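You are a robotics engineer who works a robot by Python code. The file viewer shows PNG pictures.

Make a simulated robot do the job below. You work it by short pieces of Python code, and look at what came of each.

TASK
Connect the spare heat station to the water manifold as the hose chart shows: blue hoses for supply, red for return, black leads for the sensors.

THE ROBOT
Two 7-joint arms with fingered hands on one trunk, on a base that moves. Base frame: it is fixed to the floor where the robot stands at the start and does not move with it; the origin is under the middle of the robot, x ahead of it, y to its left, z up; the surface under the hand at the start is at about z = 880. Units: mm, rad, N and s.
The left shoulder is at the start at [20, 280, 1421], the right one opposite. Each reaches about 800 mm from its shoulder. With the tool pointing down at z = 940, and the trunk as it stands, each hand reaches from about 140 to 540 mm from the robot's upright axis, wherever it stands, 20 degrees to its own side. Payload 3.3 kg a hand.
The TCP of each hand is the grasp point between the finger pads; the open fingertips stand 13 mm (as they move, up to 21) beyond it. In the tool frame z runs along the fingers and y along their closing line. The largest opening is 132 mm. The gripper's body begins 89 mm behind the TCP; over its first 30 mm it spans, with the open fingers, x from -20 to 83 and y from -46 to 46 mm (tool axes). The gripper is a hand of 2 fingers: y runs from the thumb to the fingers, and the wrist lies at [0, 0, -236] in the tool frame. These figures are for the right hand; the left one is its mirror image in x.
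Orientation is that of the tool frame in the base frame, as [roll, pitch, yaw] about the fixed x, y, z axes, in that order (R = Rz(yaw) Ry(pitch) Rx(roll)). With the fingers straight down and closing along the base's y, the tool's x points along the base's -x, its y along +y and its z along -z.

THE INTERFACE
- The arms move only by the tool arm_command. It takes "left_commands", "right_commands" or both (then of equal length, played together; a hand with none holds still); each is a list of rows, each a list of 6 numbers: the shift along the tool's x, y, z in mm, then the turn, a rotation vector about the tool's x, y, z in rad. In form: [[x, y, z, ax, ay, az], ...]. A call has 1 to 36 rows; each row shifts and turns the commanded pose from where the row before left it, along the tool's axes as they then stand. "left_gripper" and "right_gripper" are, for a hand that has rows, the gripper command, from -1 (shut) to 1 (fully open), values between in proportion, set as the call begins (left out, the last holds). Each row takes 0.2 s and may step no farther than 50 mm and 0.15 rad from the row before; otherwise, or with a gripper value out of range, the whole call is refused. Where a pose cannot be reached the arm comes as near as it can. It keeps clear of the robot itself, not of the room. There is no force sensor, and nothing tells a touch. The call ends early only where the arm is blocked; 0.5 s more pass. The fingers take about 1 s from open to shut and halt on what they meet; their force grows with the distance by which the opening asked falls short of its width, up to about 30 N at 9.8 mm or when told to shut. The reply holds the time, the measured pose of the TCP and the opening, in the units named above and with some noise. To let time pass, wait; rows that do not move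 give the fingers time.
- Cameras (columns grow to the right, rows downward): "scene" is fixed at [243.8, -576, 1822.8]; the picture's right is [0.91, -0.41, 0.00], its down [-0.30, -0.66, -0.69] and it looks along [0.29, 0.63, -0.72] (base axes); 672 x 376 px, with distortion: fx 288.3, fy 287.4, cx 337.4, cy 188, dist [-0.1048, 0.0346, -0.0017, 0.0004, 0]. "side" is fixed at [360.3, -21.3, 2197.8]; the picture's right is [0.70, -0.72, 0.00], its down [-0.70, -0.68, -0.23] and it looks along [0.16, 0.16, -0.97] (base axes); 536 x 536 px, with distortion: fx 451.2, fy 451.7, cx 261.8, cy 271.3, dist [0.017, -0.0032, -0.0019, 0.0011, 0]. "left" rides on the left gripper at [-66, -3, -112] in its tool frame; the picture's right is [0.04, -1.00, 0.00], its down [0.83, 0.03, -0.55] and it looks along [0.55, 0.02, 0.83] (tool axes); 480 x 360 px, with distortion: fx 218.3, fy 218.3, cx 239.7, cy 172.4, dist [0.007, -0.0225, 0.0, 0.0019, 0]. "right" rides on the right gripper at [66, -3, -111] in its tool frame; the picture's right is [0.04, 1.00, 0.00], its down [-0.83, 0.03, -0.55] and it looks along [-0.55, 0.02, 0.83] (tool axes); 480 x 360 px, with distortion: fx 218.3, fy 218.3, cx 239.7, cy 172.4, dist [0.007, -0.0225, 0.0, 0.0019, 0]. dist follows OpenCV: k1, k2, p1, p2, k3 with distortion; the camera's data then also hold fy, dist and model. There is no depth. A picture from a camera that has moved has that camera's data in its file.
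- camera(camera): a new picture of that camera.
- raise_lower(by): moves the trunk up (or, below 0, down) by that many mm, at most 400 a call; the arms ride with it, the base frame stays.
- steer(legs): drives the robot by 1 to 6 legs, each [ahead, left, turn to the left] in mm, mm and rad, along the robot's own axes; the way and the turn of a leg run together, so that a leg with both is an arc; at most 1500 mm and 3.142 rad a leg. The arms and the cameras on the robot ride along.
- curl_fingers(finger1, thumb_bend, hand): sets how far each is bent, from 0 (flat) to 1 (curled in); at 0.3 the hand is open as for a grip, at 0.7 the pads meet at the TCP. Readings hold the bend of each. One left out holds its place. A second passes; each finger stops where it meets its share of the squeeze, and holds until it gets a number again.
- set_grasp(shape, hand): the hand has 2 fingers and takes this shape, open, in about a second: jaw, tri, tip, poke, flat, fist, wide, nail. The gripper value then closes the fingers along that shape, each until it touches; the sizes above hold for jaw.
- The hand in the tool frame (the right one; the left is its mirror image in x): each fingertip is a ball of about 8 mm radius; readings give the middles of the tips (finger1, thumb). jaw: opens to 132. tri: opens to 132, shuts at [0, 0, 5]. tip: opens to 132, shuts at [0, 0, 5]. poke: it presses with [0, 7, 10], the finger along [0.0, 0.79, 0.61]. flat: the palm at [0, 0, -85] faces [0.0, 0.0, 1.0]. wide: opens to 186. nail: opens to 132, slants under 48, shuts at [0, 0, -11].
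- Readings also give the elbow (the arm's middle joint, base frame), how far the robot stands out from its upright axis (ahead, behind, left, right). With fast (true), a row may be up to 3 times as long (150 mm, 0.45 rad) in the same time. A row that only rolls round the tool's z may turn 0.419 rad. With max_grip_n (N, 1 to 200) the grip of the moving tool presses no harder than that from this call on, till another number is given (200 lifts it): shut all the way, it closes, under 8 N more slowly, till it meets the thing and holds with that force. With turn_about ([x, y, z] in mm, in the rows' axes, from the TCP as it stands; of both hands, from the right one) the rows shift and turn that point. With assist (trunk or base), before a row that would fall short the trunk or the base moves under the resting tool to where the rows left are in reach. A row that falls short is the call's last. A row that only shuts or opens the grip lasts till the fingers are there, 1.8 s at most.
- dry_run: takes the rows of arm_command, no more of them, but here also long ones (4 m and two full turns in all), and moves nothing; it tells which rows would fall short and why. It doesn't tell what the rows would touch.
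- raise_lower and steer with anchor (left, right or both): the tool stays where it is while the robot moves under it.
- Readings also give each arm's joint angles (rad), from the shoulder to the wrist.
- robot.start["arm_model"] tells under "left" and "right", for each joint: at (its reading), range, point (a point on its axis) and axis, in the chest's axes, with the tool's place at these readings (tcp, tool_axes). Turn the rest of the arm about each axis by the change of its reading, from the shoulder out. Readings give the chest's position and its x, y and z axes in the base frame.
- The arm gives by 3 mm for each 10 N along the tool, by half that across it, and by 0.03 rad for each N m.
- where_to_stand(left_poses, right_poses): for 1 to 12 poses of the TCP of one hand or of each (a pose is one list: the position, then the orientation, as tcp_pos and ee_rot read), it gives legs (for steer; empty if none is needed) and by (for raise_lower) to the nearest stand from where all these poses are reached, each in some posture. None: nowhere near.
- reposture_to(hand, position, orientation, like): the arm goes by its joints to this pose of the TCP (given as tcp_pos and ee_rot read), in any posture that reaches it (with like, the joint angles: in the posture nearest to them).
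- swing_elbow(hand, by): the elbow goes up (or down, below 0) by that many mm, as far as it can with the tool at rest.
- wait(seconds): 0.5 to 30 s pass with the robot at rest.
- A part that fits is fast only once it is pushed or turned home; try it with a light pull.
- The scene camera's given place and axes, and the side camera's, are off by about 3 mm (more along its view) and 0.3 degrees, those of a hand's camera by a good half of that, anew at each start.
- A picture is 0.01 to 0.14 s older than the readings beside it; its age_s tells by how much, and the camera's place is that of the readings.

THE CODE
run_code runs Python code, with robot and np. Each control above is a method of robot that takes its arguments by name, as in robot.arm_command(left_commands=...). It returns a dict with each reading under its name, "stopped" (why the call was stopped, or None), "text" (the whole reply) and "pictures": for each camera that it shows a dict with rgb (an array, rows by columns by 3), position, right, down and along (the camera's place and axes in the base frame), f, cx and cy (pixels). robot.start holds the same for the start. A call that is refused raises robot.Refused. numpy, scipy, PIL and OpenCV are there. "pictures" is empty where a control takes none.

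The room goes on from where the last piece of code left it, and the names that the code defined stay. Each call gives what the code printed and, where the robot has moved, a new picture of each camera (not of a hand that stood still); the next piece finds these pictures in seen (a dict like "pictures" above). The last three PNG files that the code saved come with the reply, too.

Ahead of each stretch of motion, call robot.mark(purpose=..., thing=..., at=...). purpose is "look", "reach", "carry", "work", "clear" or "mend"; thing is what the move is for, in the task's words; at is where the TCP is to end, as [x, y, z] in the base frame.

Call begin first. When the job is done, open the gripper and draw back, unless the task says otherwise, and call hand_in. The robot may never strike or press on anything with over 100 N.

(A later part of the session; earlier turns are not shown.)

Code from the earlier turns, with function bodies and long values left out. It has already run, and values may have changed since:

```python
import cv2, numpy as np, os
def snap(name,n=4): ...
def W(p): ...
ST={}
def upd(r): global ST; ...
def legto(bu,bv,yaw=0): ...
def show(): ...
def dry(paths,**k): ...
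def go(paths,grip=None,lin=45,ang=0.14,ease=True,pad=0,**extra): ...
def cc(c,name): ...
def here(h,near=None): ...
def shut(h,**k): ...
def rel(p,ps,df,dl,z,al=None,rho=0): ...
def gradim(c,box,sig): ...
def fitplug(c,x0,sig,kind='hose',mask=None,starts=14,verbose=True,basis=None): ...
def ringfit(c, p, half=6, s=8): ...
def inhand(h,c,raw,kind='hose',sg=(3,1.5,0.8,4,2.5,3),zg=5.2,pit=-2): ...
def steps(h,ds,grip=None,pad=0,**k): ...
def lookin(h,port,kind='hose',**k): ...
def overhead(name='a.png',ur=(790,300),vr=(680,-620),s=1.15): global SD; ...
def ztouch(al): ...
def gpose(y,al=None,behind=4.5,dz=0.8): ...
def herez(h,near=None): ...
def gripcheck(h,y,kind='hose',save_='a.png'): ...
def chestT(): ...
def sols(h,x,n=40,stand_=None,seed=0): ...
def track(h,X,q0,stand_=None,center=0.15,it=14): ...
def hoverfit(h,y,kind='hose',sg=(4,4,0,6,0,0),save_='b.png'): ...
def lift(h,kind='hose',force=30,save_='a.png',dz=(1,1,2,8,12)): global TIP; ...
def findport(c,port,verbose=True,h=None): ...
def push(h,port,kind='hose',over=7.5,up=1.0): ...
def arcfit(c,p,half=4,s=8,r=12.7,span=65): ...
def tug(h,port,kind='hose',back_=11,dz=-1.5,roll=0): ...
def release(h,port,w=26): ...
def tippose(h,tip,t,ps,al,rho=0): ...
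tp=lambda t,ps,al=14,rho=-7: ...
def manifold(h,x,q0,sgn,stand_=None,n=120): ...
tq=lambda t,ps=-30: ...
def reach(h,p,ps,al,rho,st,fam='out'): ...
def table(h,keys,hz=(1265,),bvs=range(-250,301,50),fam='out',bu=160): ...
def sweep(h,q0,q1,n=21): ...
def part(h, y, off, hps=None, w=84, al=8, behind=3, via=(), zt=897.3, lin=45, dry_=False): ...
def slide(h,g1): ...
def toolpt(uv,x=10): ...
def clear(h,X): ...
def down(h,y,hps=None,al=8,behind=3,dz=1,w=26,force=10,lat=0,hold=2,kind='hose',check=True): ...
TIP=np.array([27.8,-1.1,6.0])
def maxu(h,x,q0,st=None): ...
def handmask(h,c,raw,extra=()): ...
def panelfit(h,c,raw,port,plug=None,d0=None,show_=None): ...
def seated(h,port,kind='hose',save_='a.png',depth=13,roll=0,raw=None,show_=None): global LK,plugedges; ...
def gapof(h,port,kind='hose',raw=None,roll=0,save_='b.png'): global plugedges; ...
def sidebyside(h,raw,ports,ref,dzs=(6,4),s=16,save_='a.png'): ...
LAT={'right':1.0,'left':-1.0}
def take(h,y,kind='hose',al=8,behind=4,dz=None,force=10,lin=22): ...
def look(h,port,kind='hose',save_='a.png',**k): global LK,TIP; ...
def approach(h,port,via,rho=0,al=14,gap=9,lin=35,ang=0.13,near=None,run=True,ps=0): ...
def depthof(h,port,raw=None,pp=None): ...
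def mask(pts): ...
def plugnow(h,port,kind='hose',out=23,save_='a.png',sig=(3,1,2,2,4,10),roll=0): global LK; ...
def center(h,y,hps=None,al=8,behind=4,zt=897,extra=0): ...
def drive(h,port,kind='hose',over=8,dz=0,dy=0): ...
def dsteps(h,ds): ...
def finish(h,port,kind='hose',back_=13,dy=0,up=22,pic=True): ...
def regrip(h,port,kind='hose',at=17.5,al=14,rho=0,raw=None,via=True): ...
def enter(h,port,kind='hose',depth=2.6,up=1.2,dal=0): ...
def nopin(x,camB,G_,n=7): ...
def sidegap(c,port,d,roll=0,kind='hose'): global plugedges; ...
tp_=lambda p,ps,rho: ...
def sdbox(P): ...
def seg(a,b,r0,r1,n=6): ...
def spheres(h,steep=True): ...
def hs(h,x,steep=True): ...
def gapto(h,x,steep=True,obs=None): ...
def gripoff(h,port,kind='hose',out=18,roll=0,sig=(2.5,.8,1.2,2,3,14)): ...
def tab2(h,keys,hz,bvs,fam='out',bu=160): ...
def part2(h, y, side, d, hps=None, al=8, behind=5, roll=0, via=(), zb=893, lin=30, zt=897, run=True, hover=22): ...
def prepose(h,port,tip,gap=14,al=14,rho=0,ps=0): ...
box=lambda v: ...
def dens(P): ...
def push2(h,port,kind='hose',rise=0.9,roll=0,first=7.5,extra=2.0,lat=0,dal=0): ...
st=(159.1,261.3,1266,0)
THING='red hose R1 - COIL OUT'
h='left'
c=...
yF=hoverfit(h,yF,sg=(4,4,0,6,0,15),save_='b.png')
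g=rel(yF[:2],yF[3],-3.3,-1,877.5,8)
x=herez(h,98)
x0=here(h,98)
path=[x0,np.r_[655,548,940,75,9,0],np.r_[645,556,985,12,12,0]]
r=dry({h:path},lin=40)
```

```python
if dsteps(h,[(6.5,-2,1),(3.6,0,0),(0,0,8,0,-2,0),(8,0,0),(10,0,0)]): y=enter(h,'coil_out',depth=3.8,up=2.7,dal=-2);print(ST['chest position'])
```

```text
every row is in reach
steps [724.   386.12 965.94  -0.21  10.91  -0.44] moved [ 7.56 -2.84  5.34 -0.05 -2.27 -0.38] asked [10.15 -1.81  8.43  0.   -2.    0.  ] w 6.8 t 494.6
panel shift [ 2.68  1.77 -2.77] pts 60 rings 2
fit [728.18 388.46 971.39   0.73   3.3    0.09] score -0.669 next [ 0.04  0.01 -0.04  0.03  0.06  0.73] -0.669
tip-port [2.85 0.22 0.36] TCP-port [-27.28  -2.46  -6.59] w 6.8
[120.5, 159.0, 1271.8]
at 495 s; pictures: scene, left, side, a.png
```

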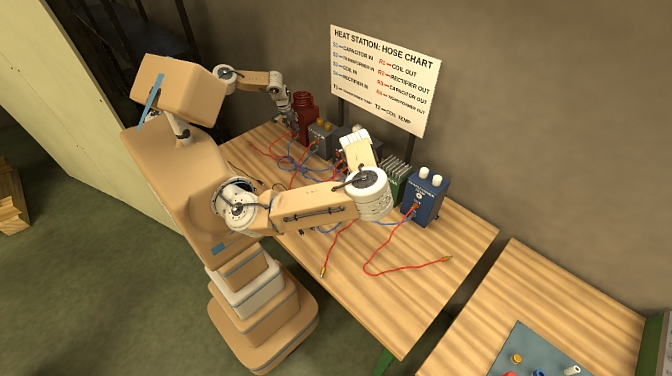

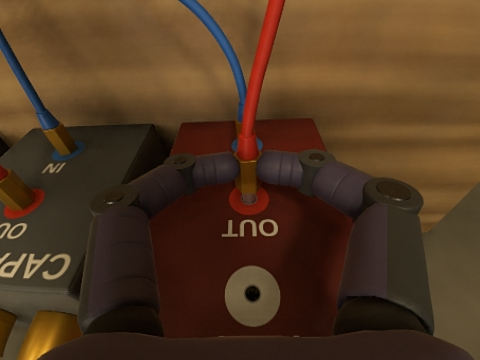

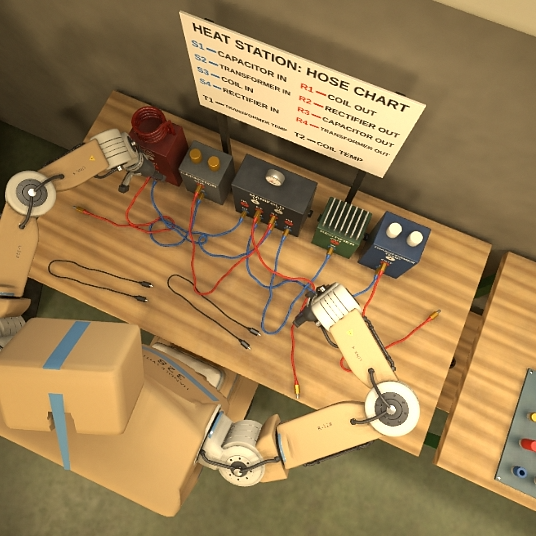

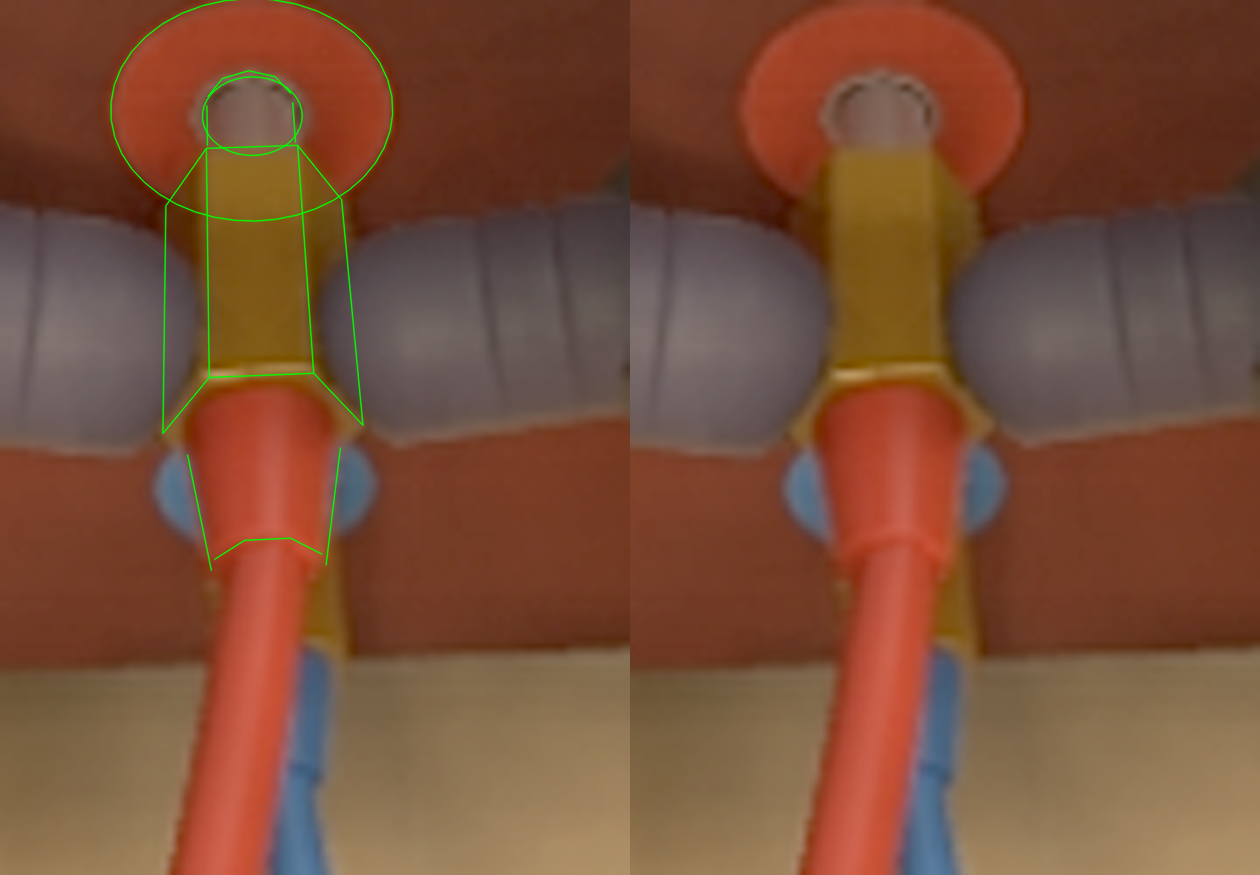

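```python
push2(h,'coil_out',rise=1.1,first=8)
```

```text
steps [730.06 386.23 967.44   0.    10.59  -0.02] moved [ 6.06  0.11  1.5   0.21 -0.32  0.42] asked [8.  0.  1.1 0.  0.  0. ] w 5.6 t 495.8
panel shift [ 2.81  2.18 -1.89] pts 58 rings 2
fit [733.58 388.63 972.81   1.5    2.01   1.29] score -0.602 next [ 0.06 -0.01 -0.06 -0.12  0.09 -0.44] -0.602
tip-port [8.15 0.33 0.31] TCP-port [-21.35  -2.75  -5.97] w 5.6
axis passes the hand at (fwd,left,up) [-0.    2.28  5.3 ] -4.5 from the body centre
hand advanced 5.9, plug 5.3, chest [119.7, 158.3, 1272.9]
steps [736.44 385.69 968.09  -0.06  10.56  -0.03] moved [ 6.38 -0.54  0.65 -0.06 -0.03 -0.  ] asked [7.85 0.   0.   0.   0.   0.  ] w 6.0 t 496.8
panel shift [ 3.06  1.24 -1.18] pts 53 rings 2
fit [739.5  387.96 973.16   0.66   1.56  -0.28] score -0.546 next [-0.12  0.02  0.12  0.07 -0.06  0.16] -0.546
tip-port [13.82  0.22 -0.25] TCP-port [-15.22  -2.36  -6.03] w 6.0
axis passes the hand at (fwd,left,up) [-0.    2.22  5.04] -4.0 from the body centre
coil_out cone starts 25.3 mm from the panel [25.4 25.2 25.2]
[117.2, 158.0, 1272.0] [1.751, 0.183, -2.262, 0.766, -1.035, 0.466, 0.717]
at 497 s; pictures: scene, left, side, a.png
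```

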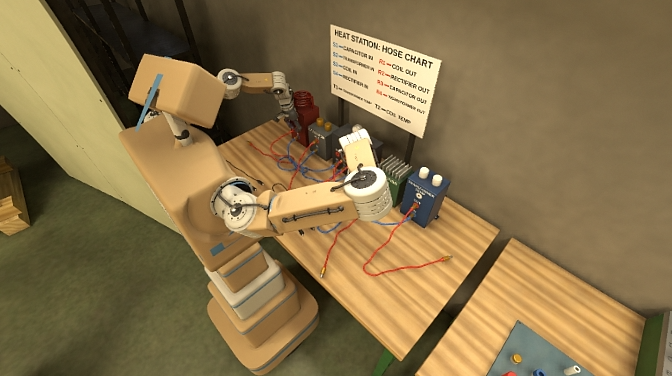

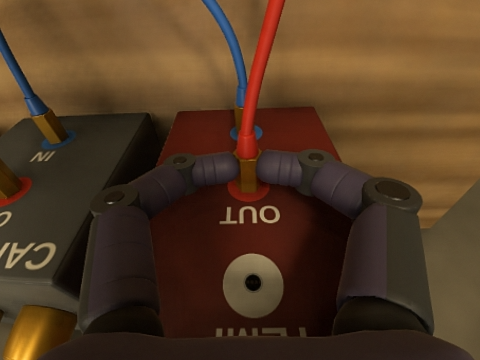

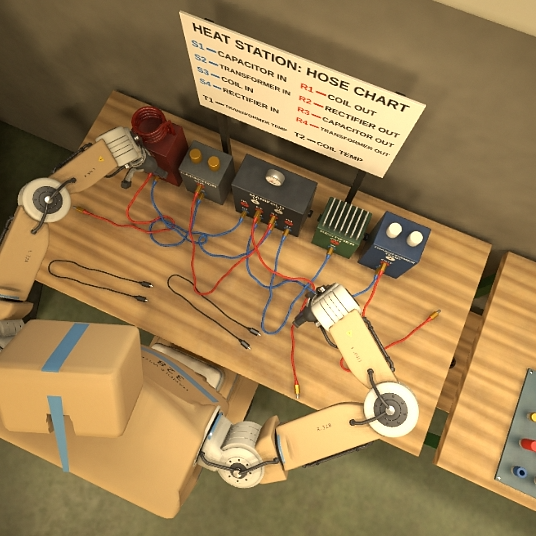

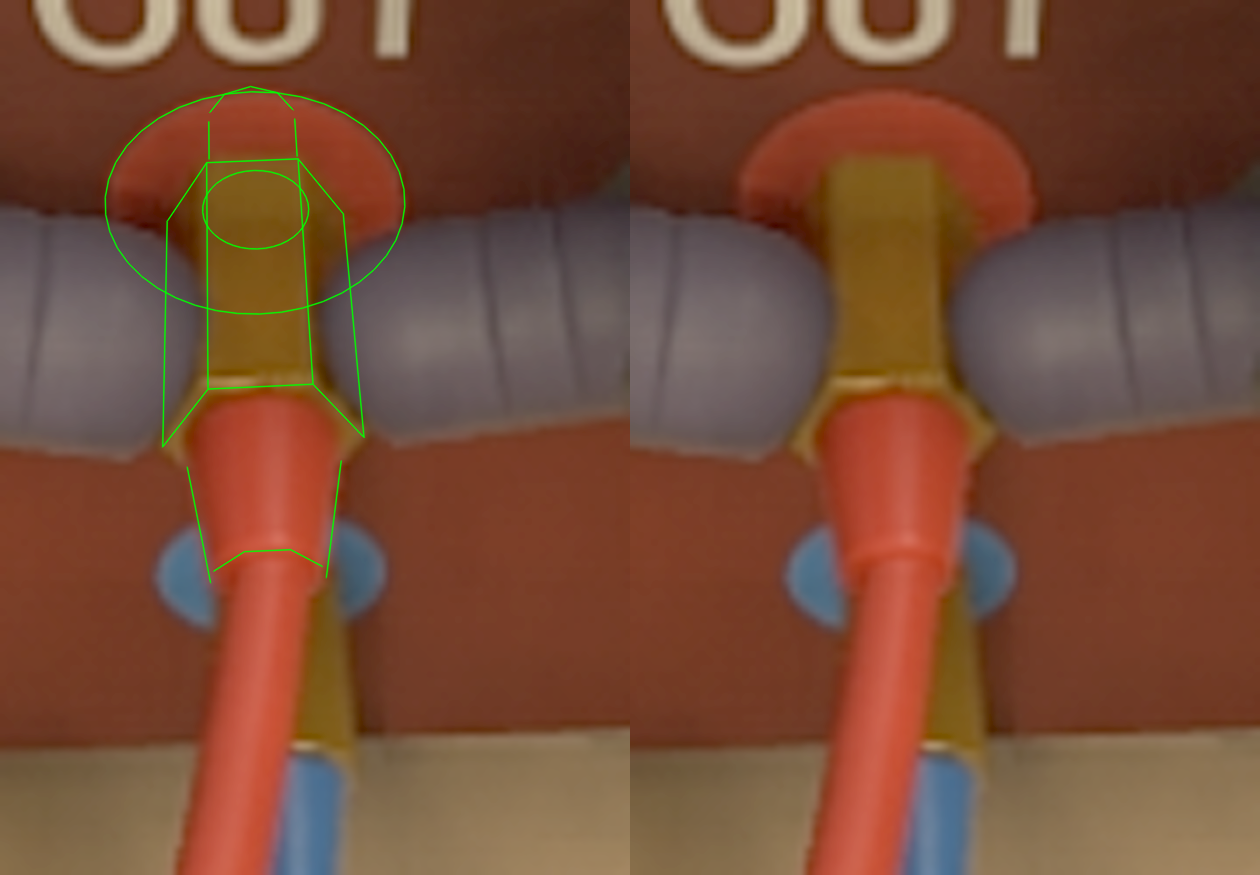

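```python
finish(h,'coil_out',back_=10,up=22)
xl=here('left');xr=here('right',70)
hovB=rel([338,-248],205,-3,0,928,8);hovN=rel([558,570],88,-3,0,945,8)
P={'left':[xl,np.r_[665,420,1020,14,11,0],np.r_[590,530,1000,62,9,0],hovN],'right':[xr,np.r_[430,-235,1005,140,9,0],hovB]}
dry(P,lin=45,ang=0.145);dry({'right':P['right']+[hovB-[0,0,50,0,0,0]]},lin=45,ang=0.145)
```

```text
steps [733.99 384.69 969.21  -0.24  11.24   0.02] moved [-2.45 -1.    1.12 -0.18  0.68  0.05] asked [-10.   0.  -1.   0.   0.   0.] w 8.2 t 498.1
steps [707.27 386.19 990.45  -0.06  11.33  -0.03] moved [-26.72   1.5   21.24   0.17   0.09  -0.05] asked [-24.   0.  22.   0.   0.   0.] w 25.5 t 500.1
panel shift [ 2.7   2.45 -0.75] pts 80 rings 2
coil_out cone starts 25.4 mm from the panel [25.4 25.4 25.4]
panel shift [ 2.7   2.45 -0.75] pts 80 rings 2
18 rows: right hand would fall short: row 18 (row 18: joint 3, 4 at its end (1 is at the shoulder); short by 7.0 mm and 0.052 rad; the last pose is in reach with the trunk moved by 50.0 mm; with assist the robot looks for a place from which the rows are in reach)
left fingertips at the last pose, as now bent (base frame): [[348.0, 727.0, 956.0], [308.0, 714.0, 956.0]]
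right fingertips at the last pose, as now bent (base frame): [[421.0, -130.0, 937.0], [391.0, -99.0, 937.0]]
18 rows: every row is in reach
right fingertips at the last pose, as now bent (base frame): [[421.0, -130.0, 888.0], [391.0, -99.0, 887.0]]
at 500 s; pictures: scene, left, side, a.png
```

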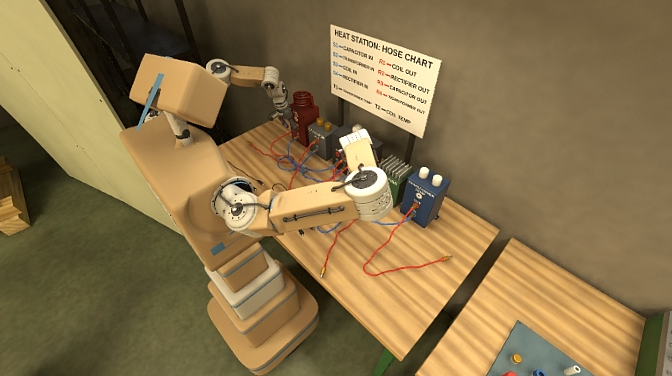

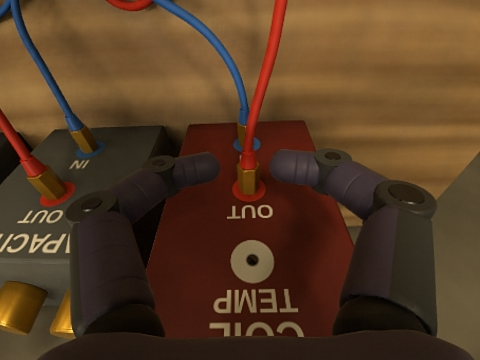

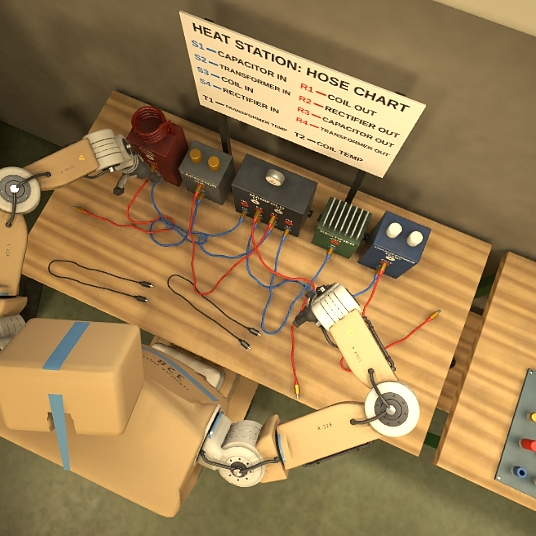

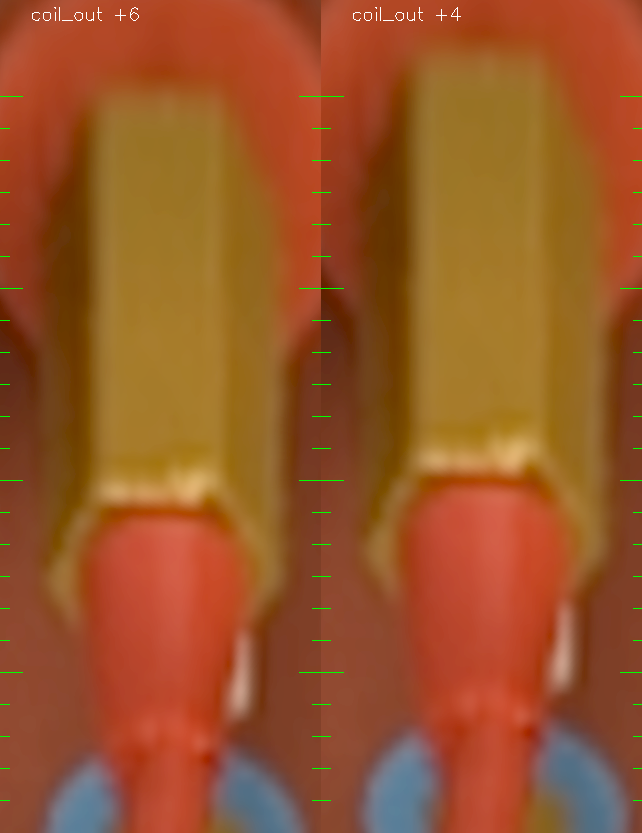

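```python
st=(162.1,107.5,1272,0)
for al in(8,11,14):
    for z in(878,900,915,930):
        q,e,mg=reach('right',np.array([340,-247,z]),205,al,0,st);print(al,z,'e%.1f mg%.2f'%(e,mg),q)
hovB=rel([338,-248],205,-6,0,914,12)
P={'left':[xl,np.r_[665,420,1020,14,11,0],np.r_[590,530,1000,62,9,0],hovN],'right':[xr,np.r_[455,-235,990,135,11,0],np.r_[375,-243,930,188,12,0],hovB]}
dry(P,lin=45,ang=0.145)
```

```text
8 878 e0.0 mg0.09 [ 1.5   1.05 -2.05  2.43 -1.32 -0.31 -2.23]
8 900 e0.0 mg0.02 [ 1.62  1.05 -2.08  2.49 -1.34 -0.23 -2.17]
8 915 e11.9 mg0.00 [ 1.71  1.05 -2.1   2.51 -1.35 -0.18 -2.14]
8 930 e33.7 mg0.00 [ 1.79  1.06 -2.12  2.51 -1.36 -0.11 -2.11]
11 878 e0.0 mg0.13 [ 1.53  0.99 -2.08  2.39 -1.32 -0.24 -2.22]
11 900 e0.0 mg0.06 [ 1.64  1.   -2.11  2.45 -1.34 -0.17 -2.17]
11 915 e0.0 mg0.02 [ 1.72  1.   -2.12  2.49 -1.35 -0.12 -2.14]
11 930 e8.3 mg0.00 [ 1.8   1.   -2.14  2.51 -1.35 -0.06 -2.11]
14 878 e0.0 mg0.14 [ 1.56  0.94 -2.11  2.34 -1.32 -0.18 -2.21]
14 900 e0.0 mg0.11 [ 1.66  0.94 -2.13  2.41 -1.33 -0.11 -2.16]
14 915 e0.0 mg0.07 [ 1.73  0.95 -2.14  2.44 -1.34 -0.06 -2.14]
14 930 e0.0 mg0.03 [ 1.8   0.95 -2.15  2.48 -1.35 -0.01 -2.11]
18 rows: every row is in reach
left fingertips at the last pose, as now bent (base frame): [[348.0, 727.0, 956.0], [308.0, 714.0, 956.0]]
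right fingertips at the last pose, as now bent (base frame): [[424.0, -127.0, 923.0], [393.0, -97.0, 923.0]]
at 500 s; pictures: scene, side
```

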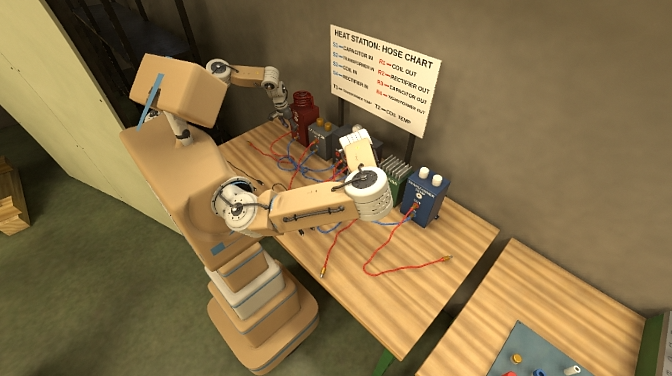

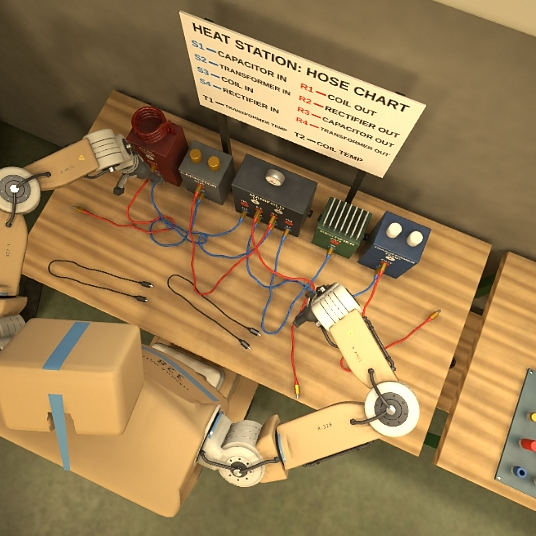

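```python
THING='red hose R2 - RECTIFIER OUT';h='right';CURH='right'
hovB=rel([338,-248],205,-8,0,910,12);P['right'][-1]=hovB
robot.mark(purpose='reach',thing=THING,at=W([341,-246,878]).tolist())
go(P,lin=45,ang=0.145)
yB=hoverfit(h,[338,-248,886.8,206,0,0],sg=(6,6,0,8,0,12),save_='a.png')
```

```text
left 18 rows -> [556.15 565.31 944.6   88.04   7.51   0.2 ] err [-1.75 -1.7  -0.4   0.04 -0.49  0.2 ] w 25.5 q [ 1.86  0.9  -2.13  1.57 -1.3   0.06  2.17]
right 18 rows -> [ 344.87 -245.68  908.3   204.93   11.86   -0.02] err [-0.38 -1.06 -1.7  -0.07 -0.14 -0.02] w 25.8 q [ 1.84  0.94 -2.29  2.44 -1.23 -0.11 -2.17]
fit [ 337.74 -247.34  886.8   208.28    0.      0.74] score -0.725 next [ 0.   -0.01  0.    0.02  0.   -0.04] -0.725
at 505 s; pictures: scene, right, left, side, a.png
```

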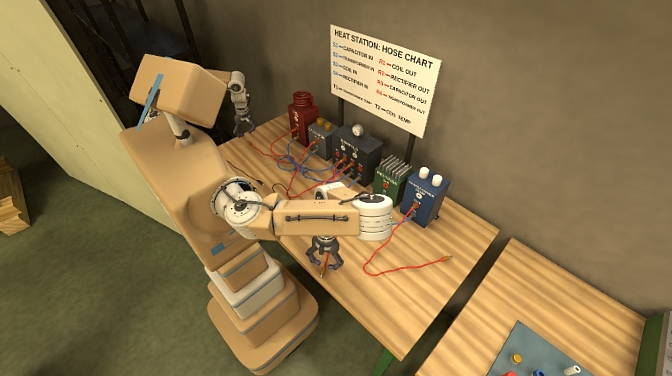

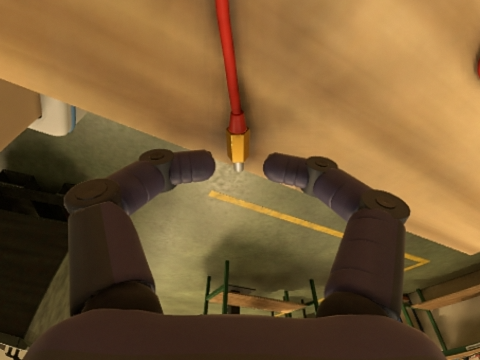

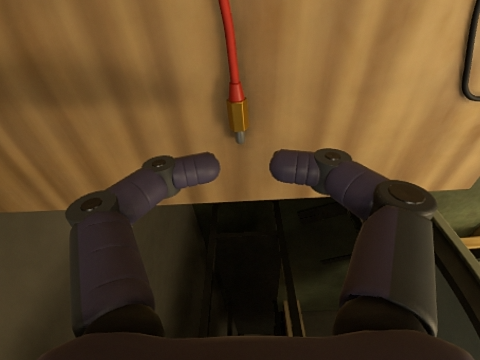

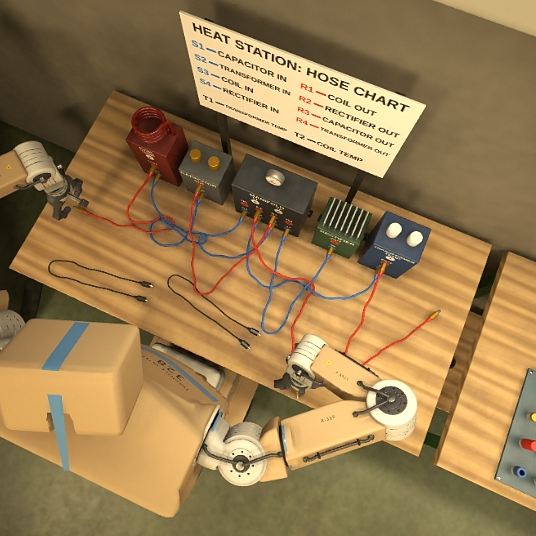

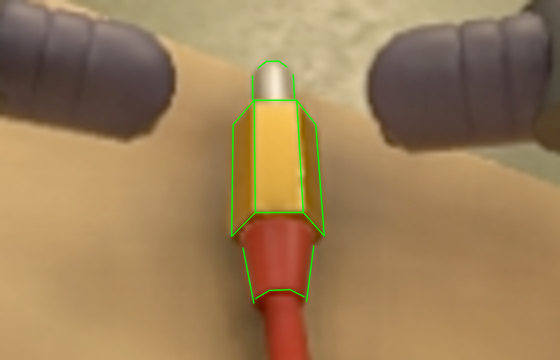

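```python
take(h,yB,al=11,behind=5,dz=0.0)
robot.mark(purpose='carry',thing=THING,at=W([715,-182,965]).tolist())
lift(h,'hose');print(TIP)
```

```text
right 2 rows -> [ 340.17 -246.31  877.5   208.09   11.12    0.31] err [-0.43  0.64  0.09 -0.19  0.12  0.31] w 26.5 q [ 1.71  0.93 -2.31  2.39 -1.18 -0.25 -2.26]
shut w 16.1 [[0.1, 14.0, -11.0], [-0.1, -16.3, -12.4]] t 506.5
steps [ 340.13 -247.94  899.7  -151.91   10.96    0.14] moved [ 1.23 -3.96 22.78 -0.08 -0.02 -0.01] asked [ 0.  0. 24.  0.  0.  0.] w 7.7 t 508.0
fit [ 336.92 -247.69  906.42 -152.06    7.65   -4.59] score -0.781 next [ 0.82  0.5   0.58 -0.18  2.84  4.62] -0.761
 in hand (fwd,left,up) [ 3.94 -1.71  6.09] yaw/pitch/roll [-0.13 -3.3  -4.75] tip [29.9  -1.76  4.6 ]
[[-0.7, 11.0, -12.1], [0.1, -13.6, -11.7]]
[29.9  -1.76  4.6 ]
at 508 s; pictures: scene, right, side, a.png
```

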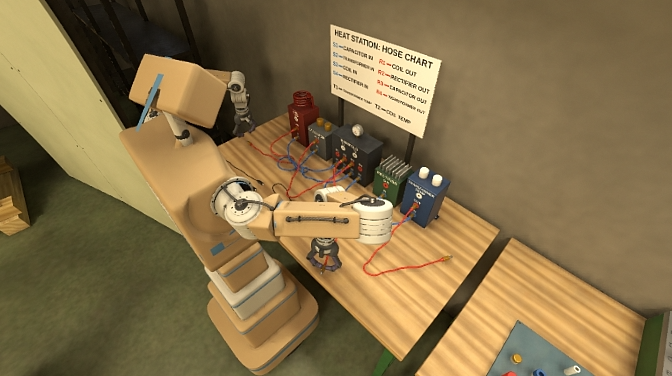

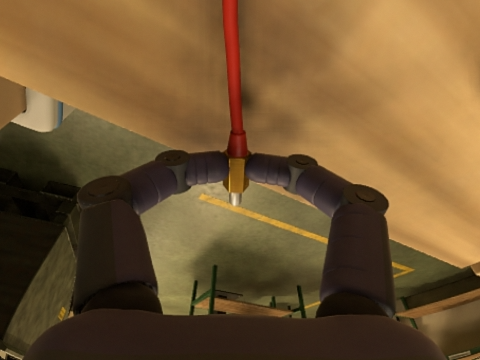

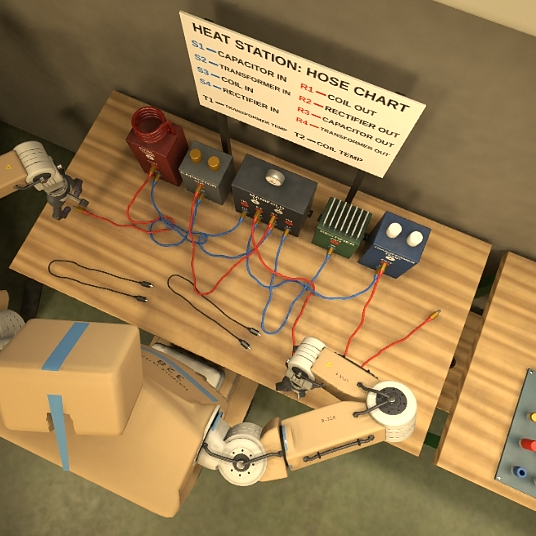

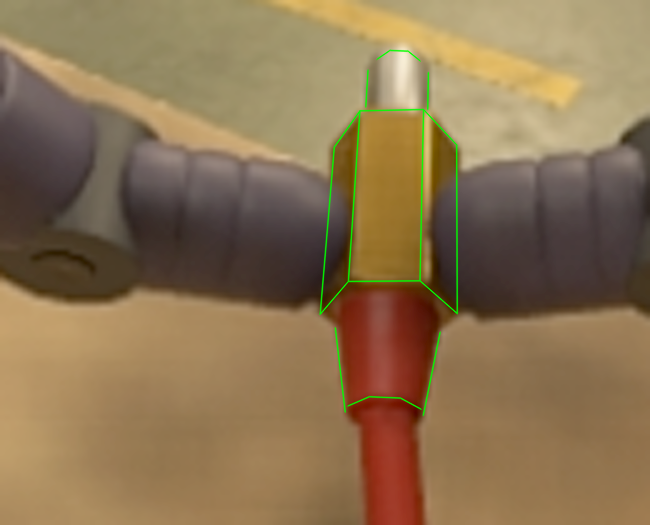

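```python
via=[np.r_[375,-215,935,185,12,0],np.r_[440,-135,985,130,11,0],np.r_[550,-100,1015,65,11,0],np.r_[650,-150,1000,16,12,0]]
if approach(h,'rect_out',via,near=208,al=13,gap=5,lin=38,ang=0.14): look(h,'rect_out')
overhead('b.png',(790,300),(300,-600),1.6)
```

```text
28 rows; clearance 26; every row is in reach
right 28 rows -> [ 715.6  -177.75  958.6     0.19   12.78    0.14] err [ 0.17  2.03 -2.14  0.19 -0.22  0.14] w 7.8 q [ 1.7   0.4  -1.95  1.03 -1.15  0.12  0.68]
fit [ 718.3  -179.31  967.81   -0.46   12.17   -0.96] score -0.703 next [ 0.04  0.01 -0.02 -0.02 -0.03  0.09] -0.703
 in hand (fwd,left,up) [ 3.46 -1.66  6.94] yaw/pitch/roll [-0.61 -0.66 -1.29] tip [29.45 -1.94  6.64]
panel shift [ 0.06  0.59 -0.05] pts 39 rings 2
tip->port [ 4.94 -1.58  1.96] plug yaw/pitch [-0.46 12.17]
at 515 s; pictures: scene, right, side, a.png, b.png
```

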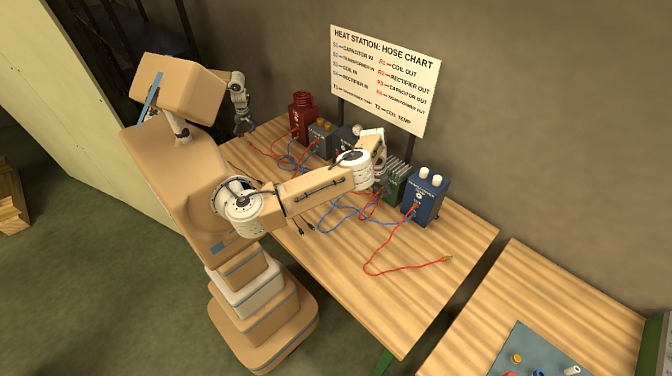

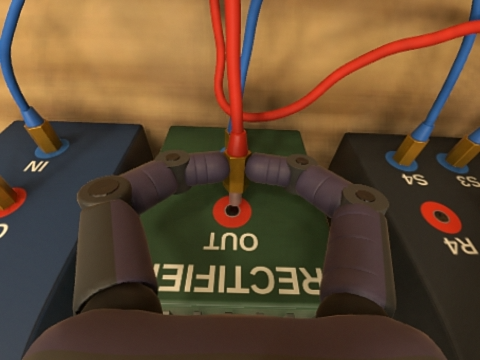

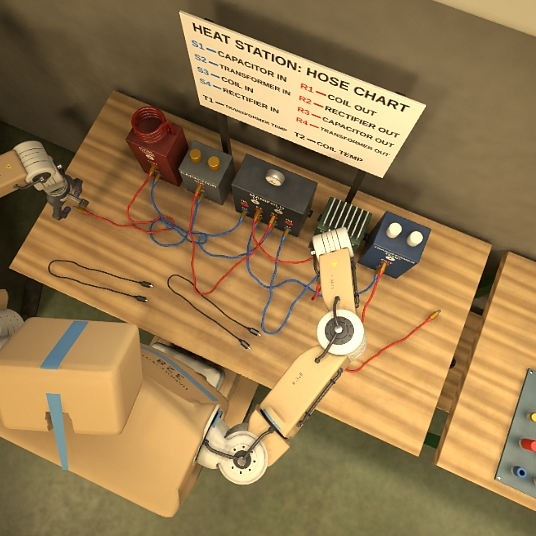

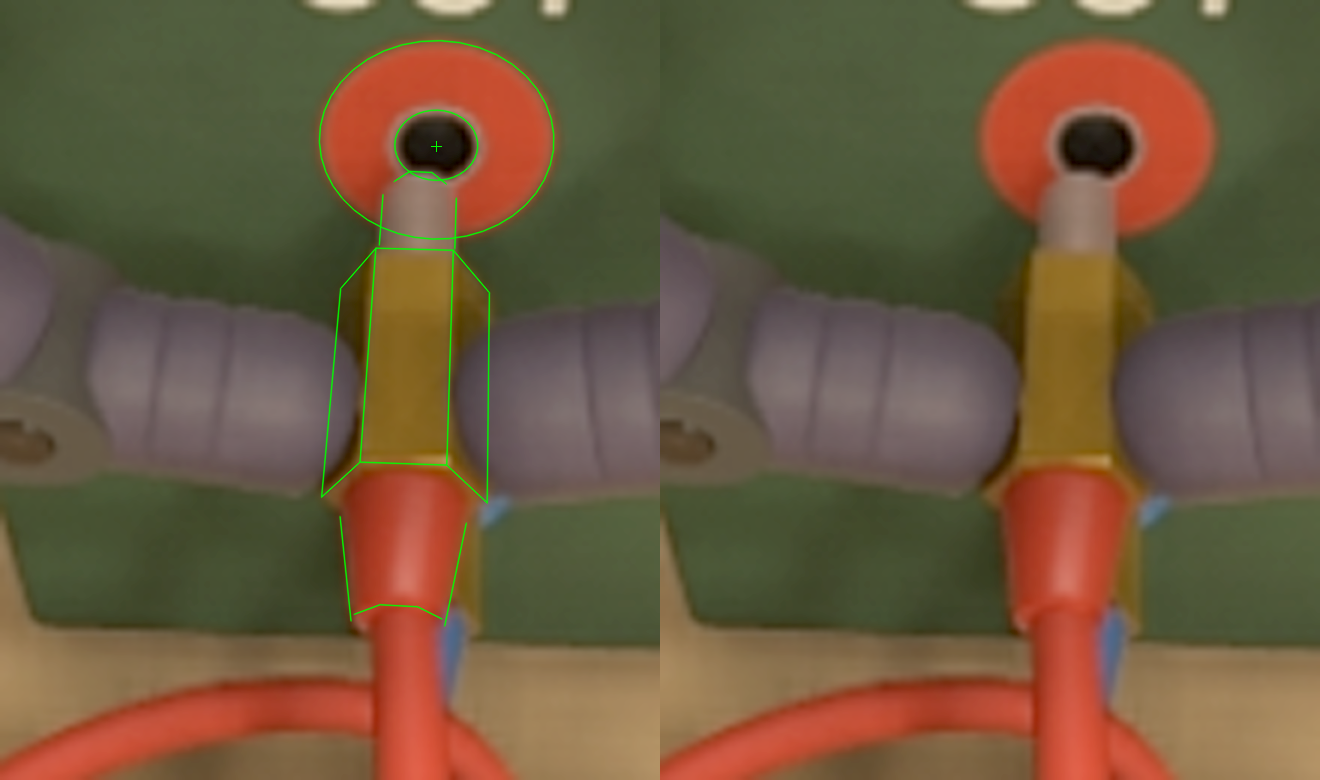

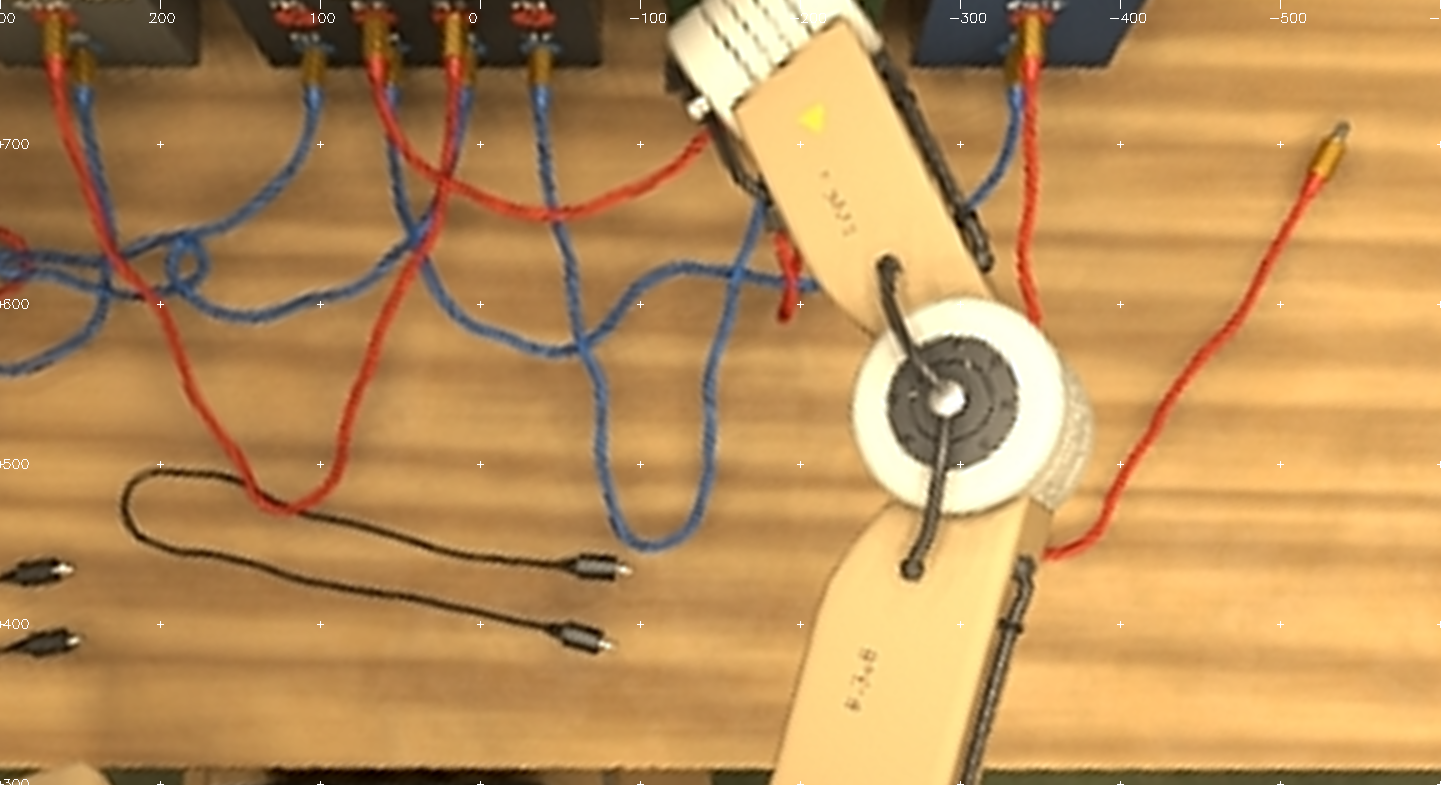

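```python
if dsteps(h,[(5,-1.6,2),(3.6,0,0),(0,0,8,0,-1.5,0),(8,0,0),(9,0,0)]): y=enter(h,'rect_out',depth=3.7,up=2.8,dal=-1.5);print(ST['chest position'])
```

```text
every row is in reach
steps [ 726.29 -179.9   969.76   -0.08   10.74    0.1 ] moved [ 9.82 -2.27  9.49 -0.29 -2.1  -0.09] asked [ 8.46 -1.79 10.24  0.   -1.5   0.  ] w 7.5 t 516.6
panel shift [ 1.41 -0.89 -0.66] pts 26 rings 1
fit [ 729.08 -181.75  974.81   -1.01   -2.52    1.03] score -0.645 next [-0.12 -0.03  0.14 -0.04 -0.01  0.03] -0.645
tip-port [ 5.04  0.35 -0.98] TCP-port [-23.71   2.67  -4.88] w 7.5
[119.7, 160.5, 1275.9]
at 517 s; pictures: scene, right, side, a.png
```

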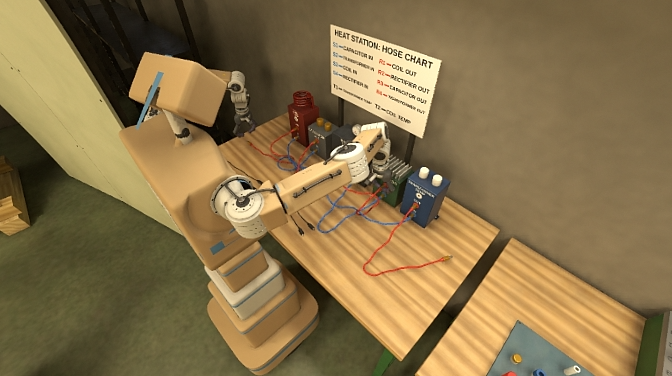

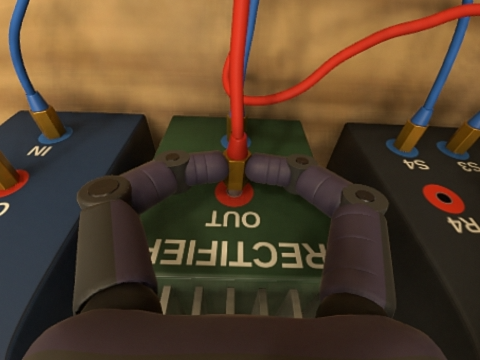

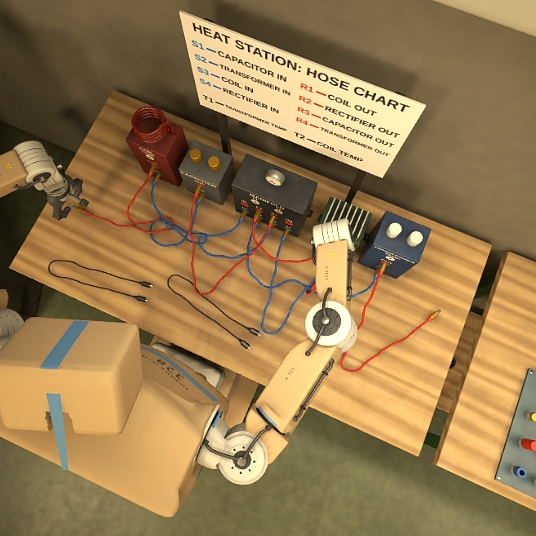

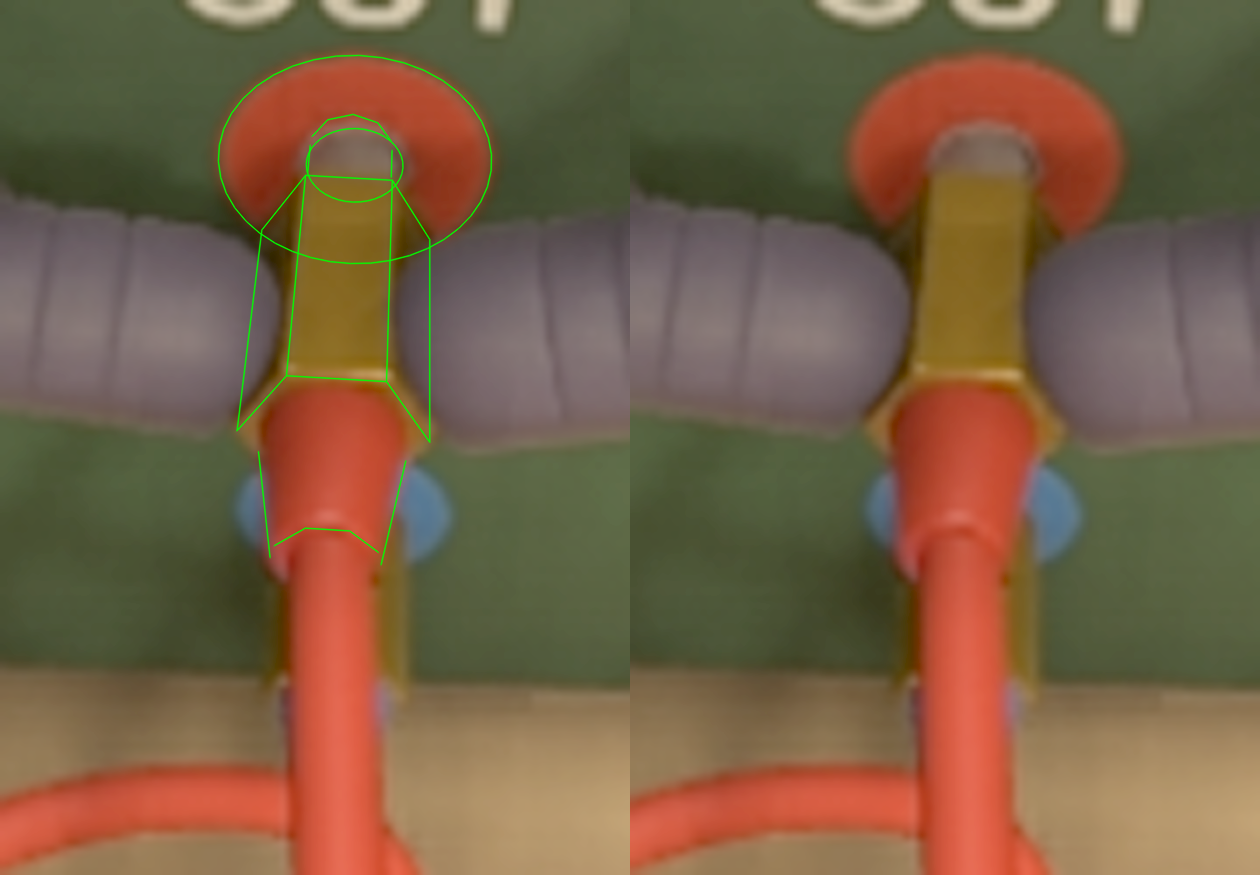

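```python
push2(h,'rect_out',rise=-0.9,first=7,lat=-0.3)
```

```text
steps [ 729.54 -179.07  967.73    0.17   10.51    0.15] moved [ 3.25  0.82 -2.03  0.25 -0.23  0.05] asked [ 7.  -0.3 -0.9  0.   0.   0. ] w 7.2 t 517.6
panel shift [-0.4   0.37 -1.59] pts 25 rings 1
fit [ 732.28 -180.77  972.55   -0.28   -0.43    2.56] score -0.585 next [-0.22 -0.02  0.16 -0.15 -0.14 -0.99] -0.584
tip-port [10.09  0.4  -1.36] TCP-port [-18.65   2.23  -5.98] w 7.2
axis passes the hand at (fwd,left,up) [-0.   -1.67  4.93] -3.6 from the body centre
hand advanced 5.1, plug 5.0, chest [118.2, 158.0, 1274.8]
steps [ 735.72 -179.31  968.52    0.04   10.58   -0.01] moved [ 6.17 -0.23  0.79 -0.13  0.07 -0.16] asked [5.91 0.   0.   0.   0.   0.  ] w 7.0 t 518.4
panel shift [ 0.47  0.4  -0.4 ] pts 18 rings 1
fit [ 737.7  -180.9   973.91    0.33    0.8     2.83] score -0.600 next [-0.03  0.05  0.09 -0.13  0.05  0.33] -0.600
tip-port [14.63  0.53 -0.63] TCP-port [-13.35   1.97  -6.38] w 7.0
axis passes the hand at (fwd,left,up) [ 0.   -1.61  5.44] -3.0 from the body centre
rect_out cone starts 24.1 mm from the panel [24.  24.1 24.2]
[118.0, 158.3, 1274.8] [1.684, 0.216, -2.063, 0.658, -1.176, 0.342, 0.534]
at 518 s; pictures: scene, right, side, a.png
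```

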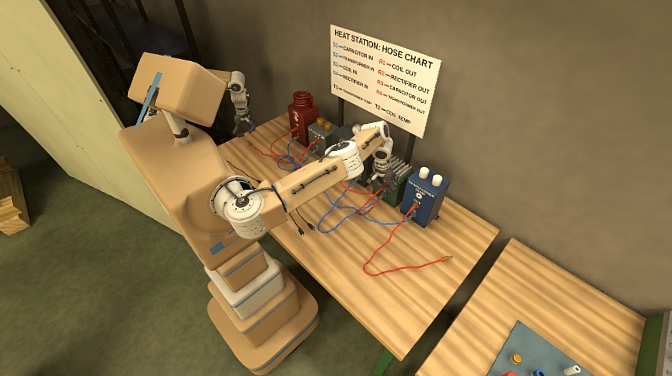

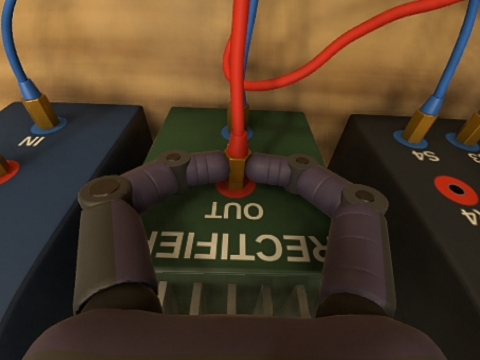

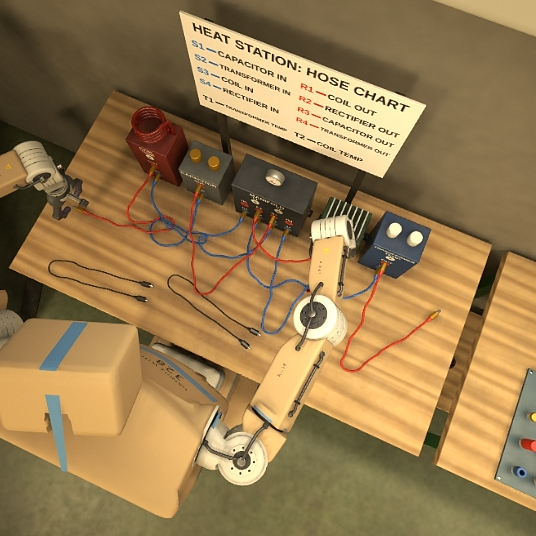

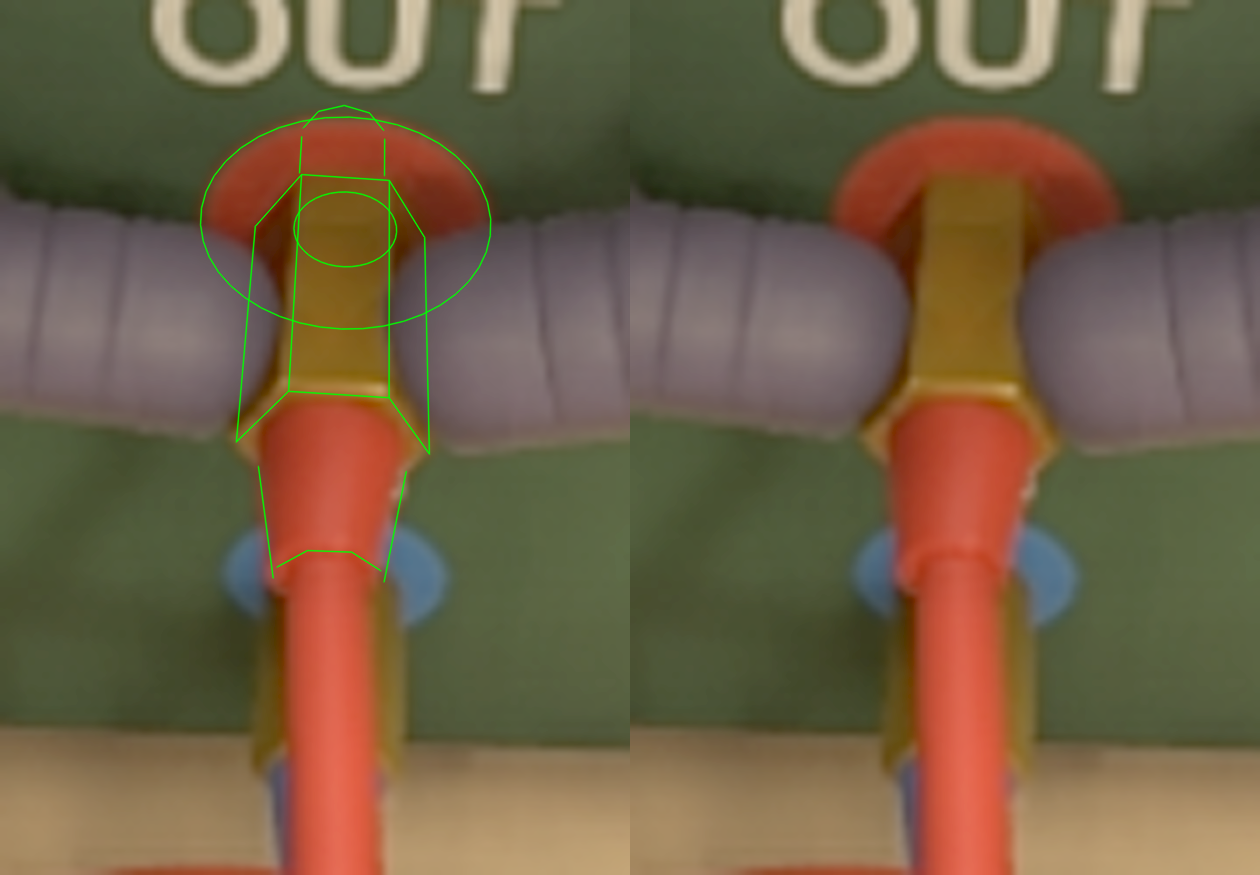

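```python
t0=here(h)[0]-LK['pp'][0];steps(h,[(2,0,0)],max_grip_n=30);y=gripoff(h,'rect_out',out=13.5,sig=(2.5,.6,.6,1.5,1.5,8));print(t0,ST['chest position'])
finish(h,'rect_out',back_=10.5,up=22)
cL=cc(snap('left',4),'left');yN=fitplug(cL,[558,570,886.8,90,0,0],(6,6,0,8,0,12))
overhead('b.png')
```

```text
steps [ 735.81 -179.35  968.67    0.08   10.54    0.03] moved [ 0.09 -0.04  0.15  0.04 -0.04  0.03] asked [2. 0. 0. 0. 0. 0.] w 7.0 t 518.8
panel shift [ 1.45  0.33 -1.12] pts 18 rings 1
fit [ 738.34 -180.79  973.46    0.61    0.73    3.91] score -0.598 next [ 0.09 -0.32 -0.18 -0.64  0.23 -3.27] -0.598
tip-port [14.28  0.84 -0.39] TCP-port [-14.24   2.    -5.51] w 7.0
axis passes the hand at (fwd,left,up) [ 0.   -1.47  4.83] -3.4 from the body centre
-13.350836534737482 [116.6, 158.9, 1274.4]
steps [ 730.78 -179.65  969.59    0.09   11.09    0.  ] moved [-5.02 -0.3   0.92  0.01  0.55 -0.02] asked [-10.5   0.   -1.    0.    0.    0. ] w 9.2 t 519.8
steps [ 706.36 -179.9   992.38    0.09   11.15    0.09] moved [-24.43  -0.25  22.79   0.     0.06   0.08] asked [-24.   0.  22.   0.   0.   0.] w 26.4 t 521.8
panel shift [-1.5  -0.3   1.04] pts 32 rings 1
rect_out cone starts 23.9 mm from the panel [23.9 24.  23.8]
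panel shift [-1.5  -0.3   1.04] pts 32 rings 1
fit [558.97 567.74 886.8   89.76   0.     0.21] score -0.655 next [ 0.03 -0.01  0.   -0.02  0.   -0.14] -0.655
at 522 s; pictures: scene, right, side, a.png, b.png
```

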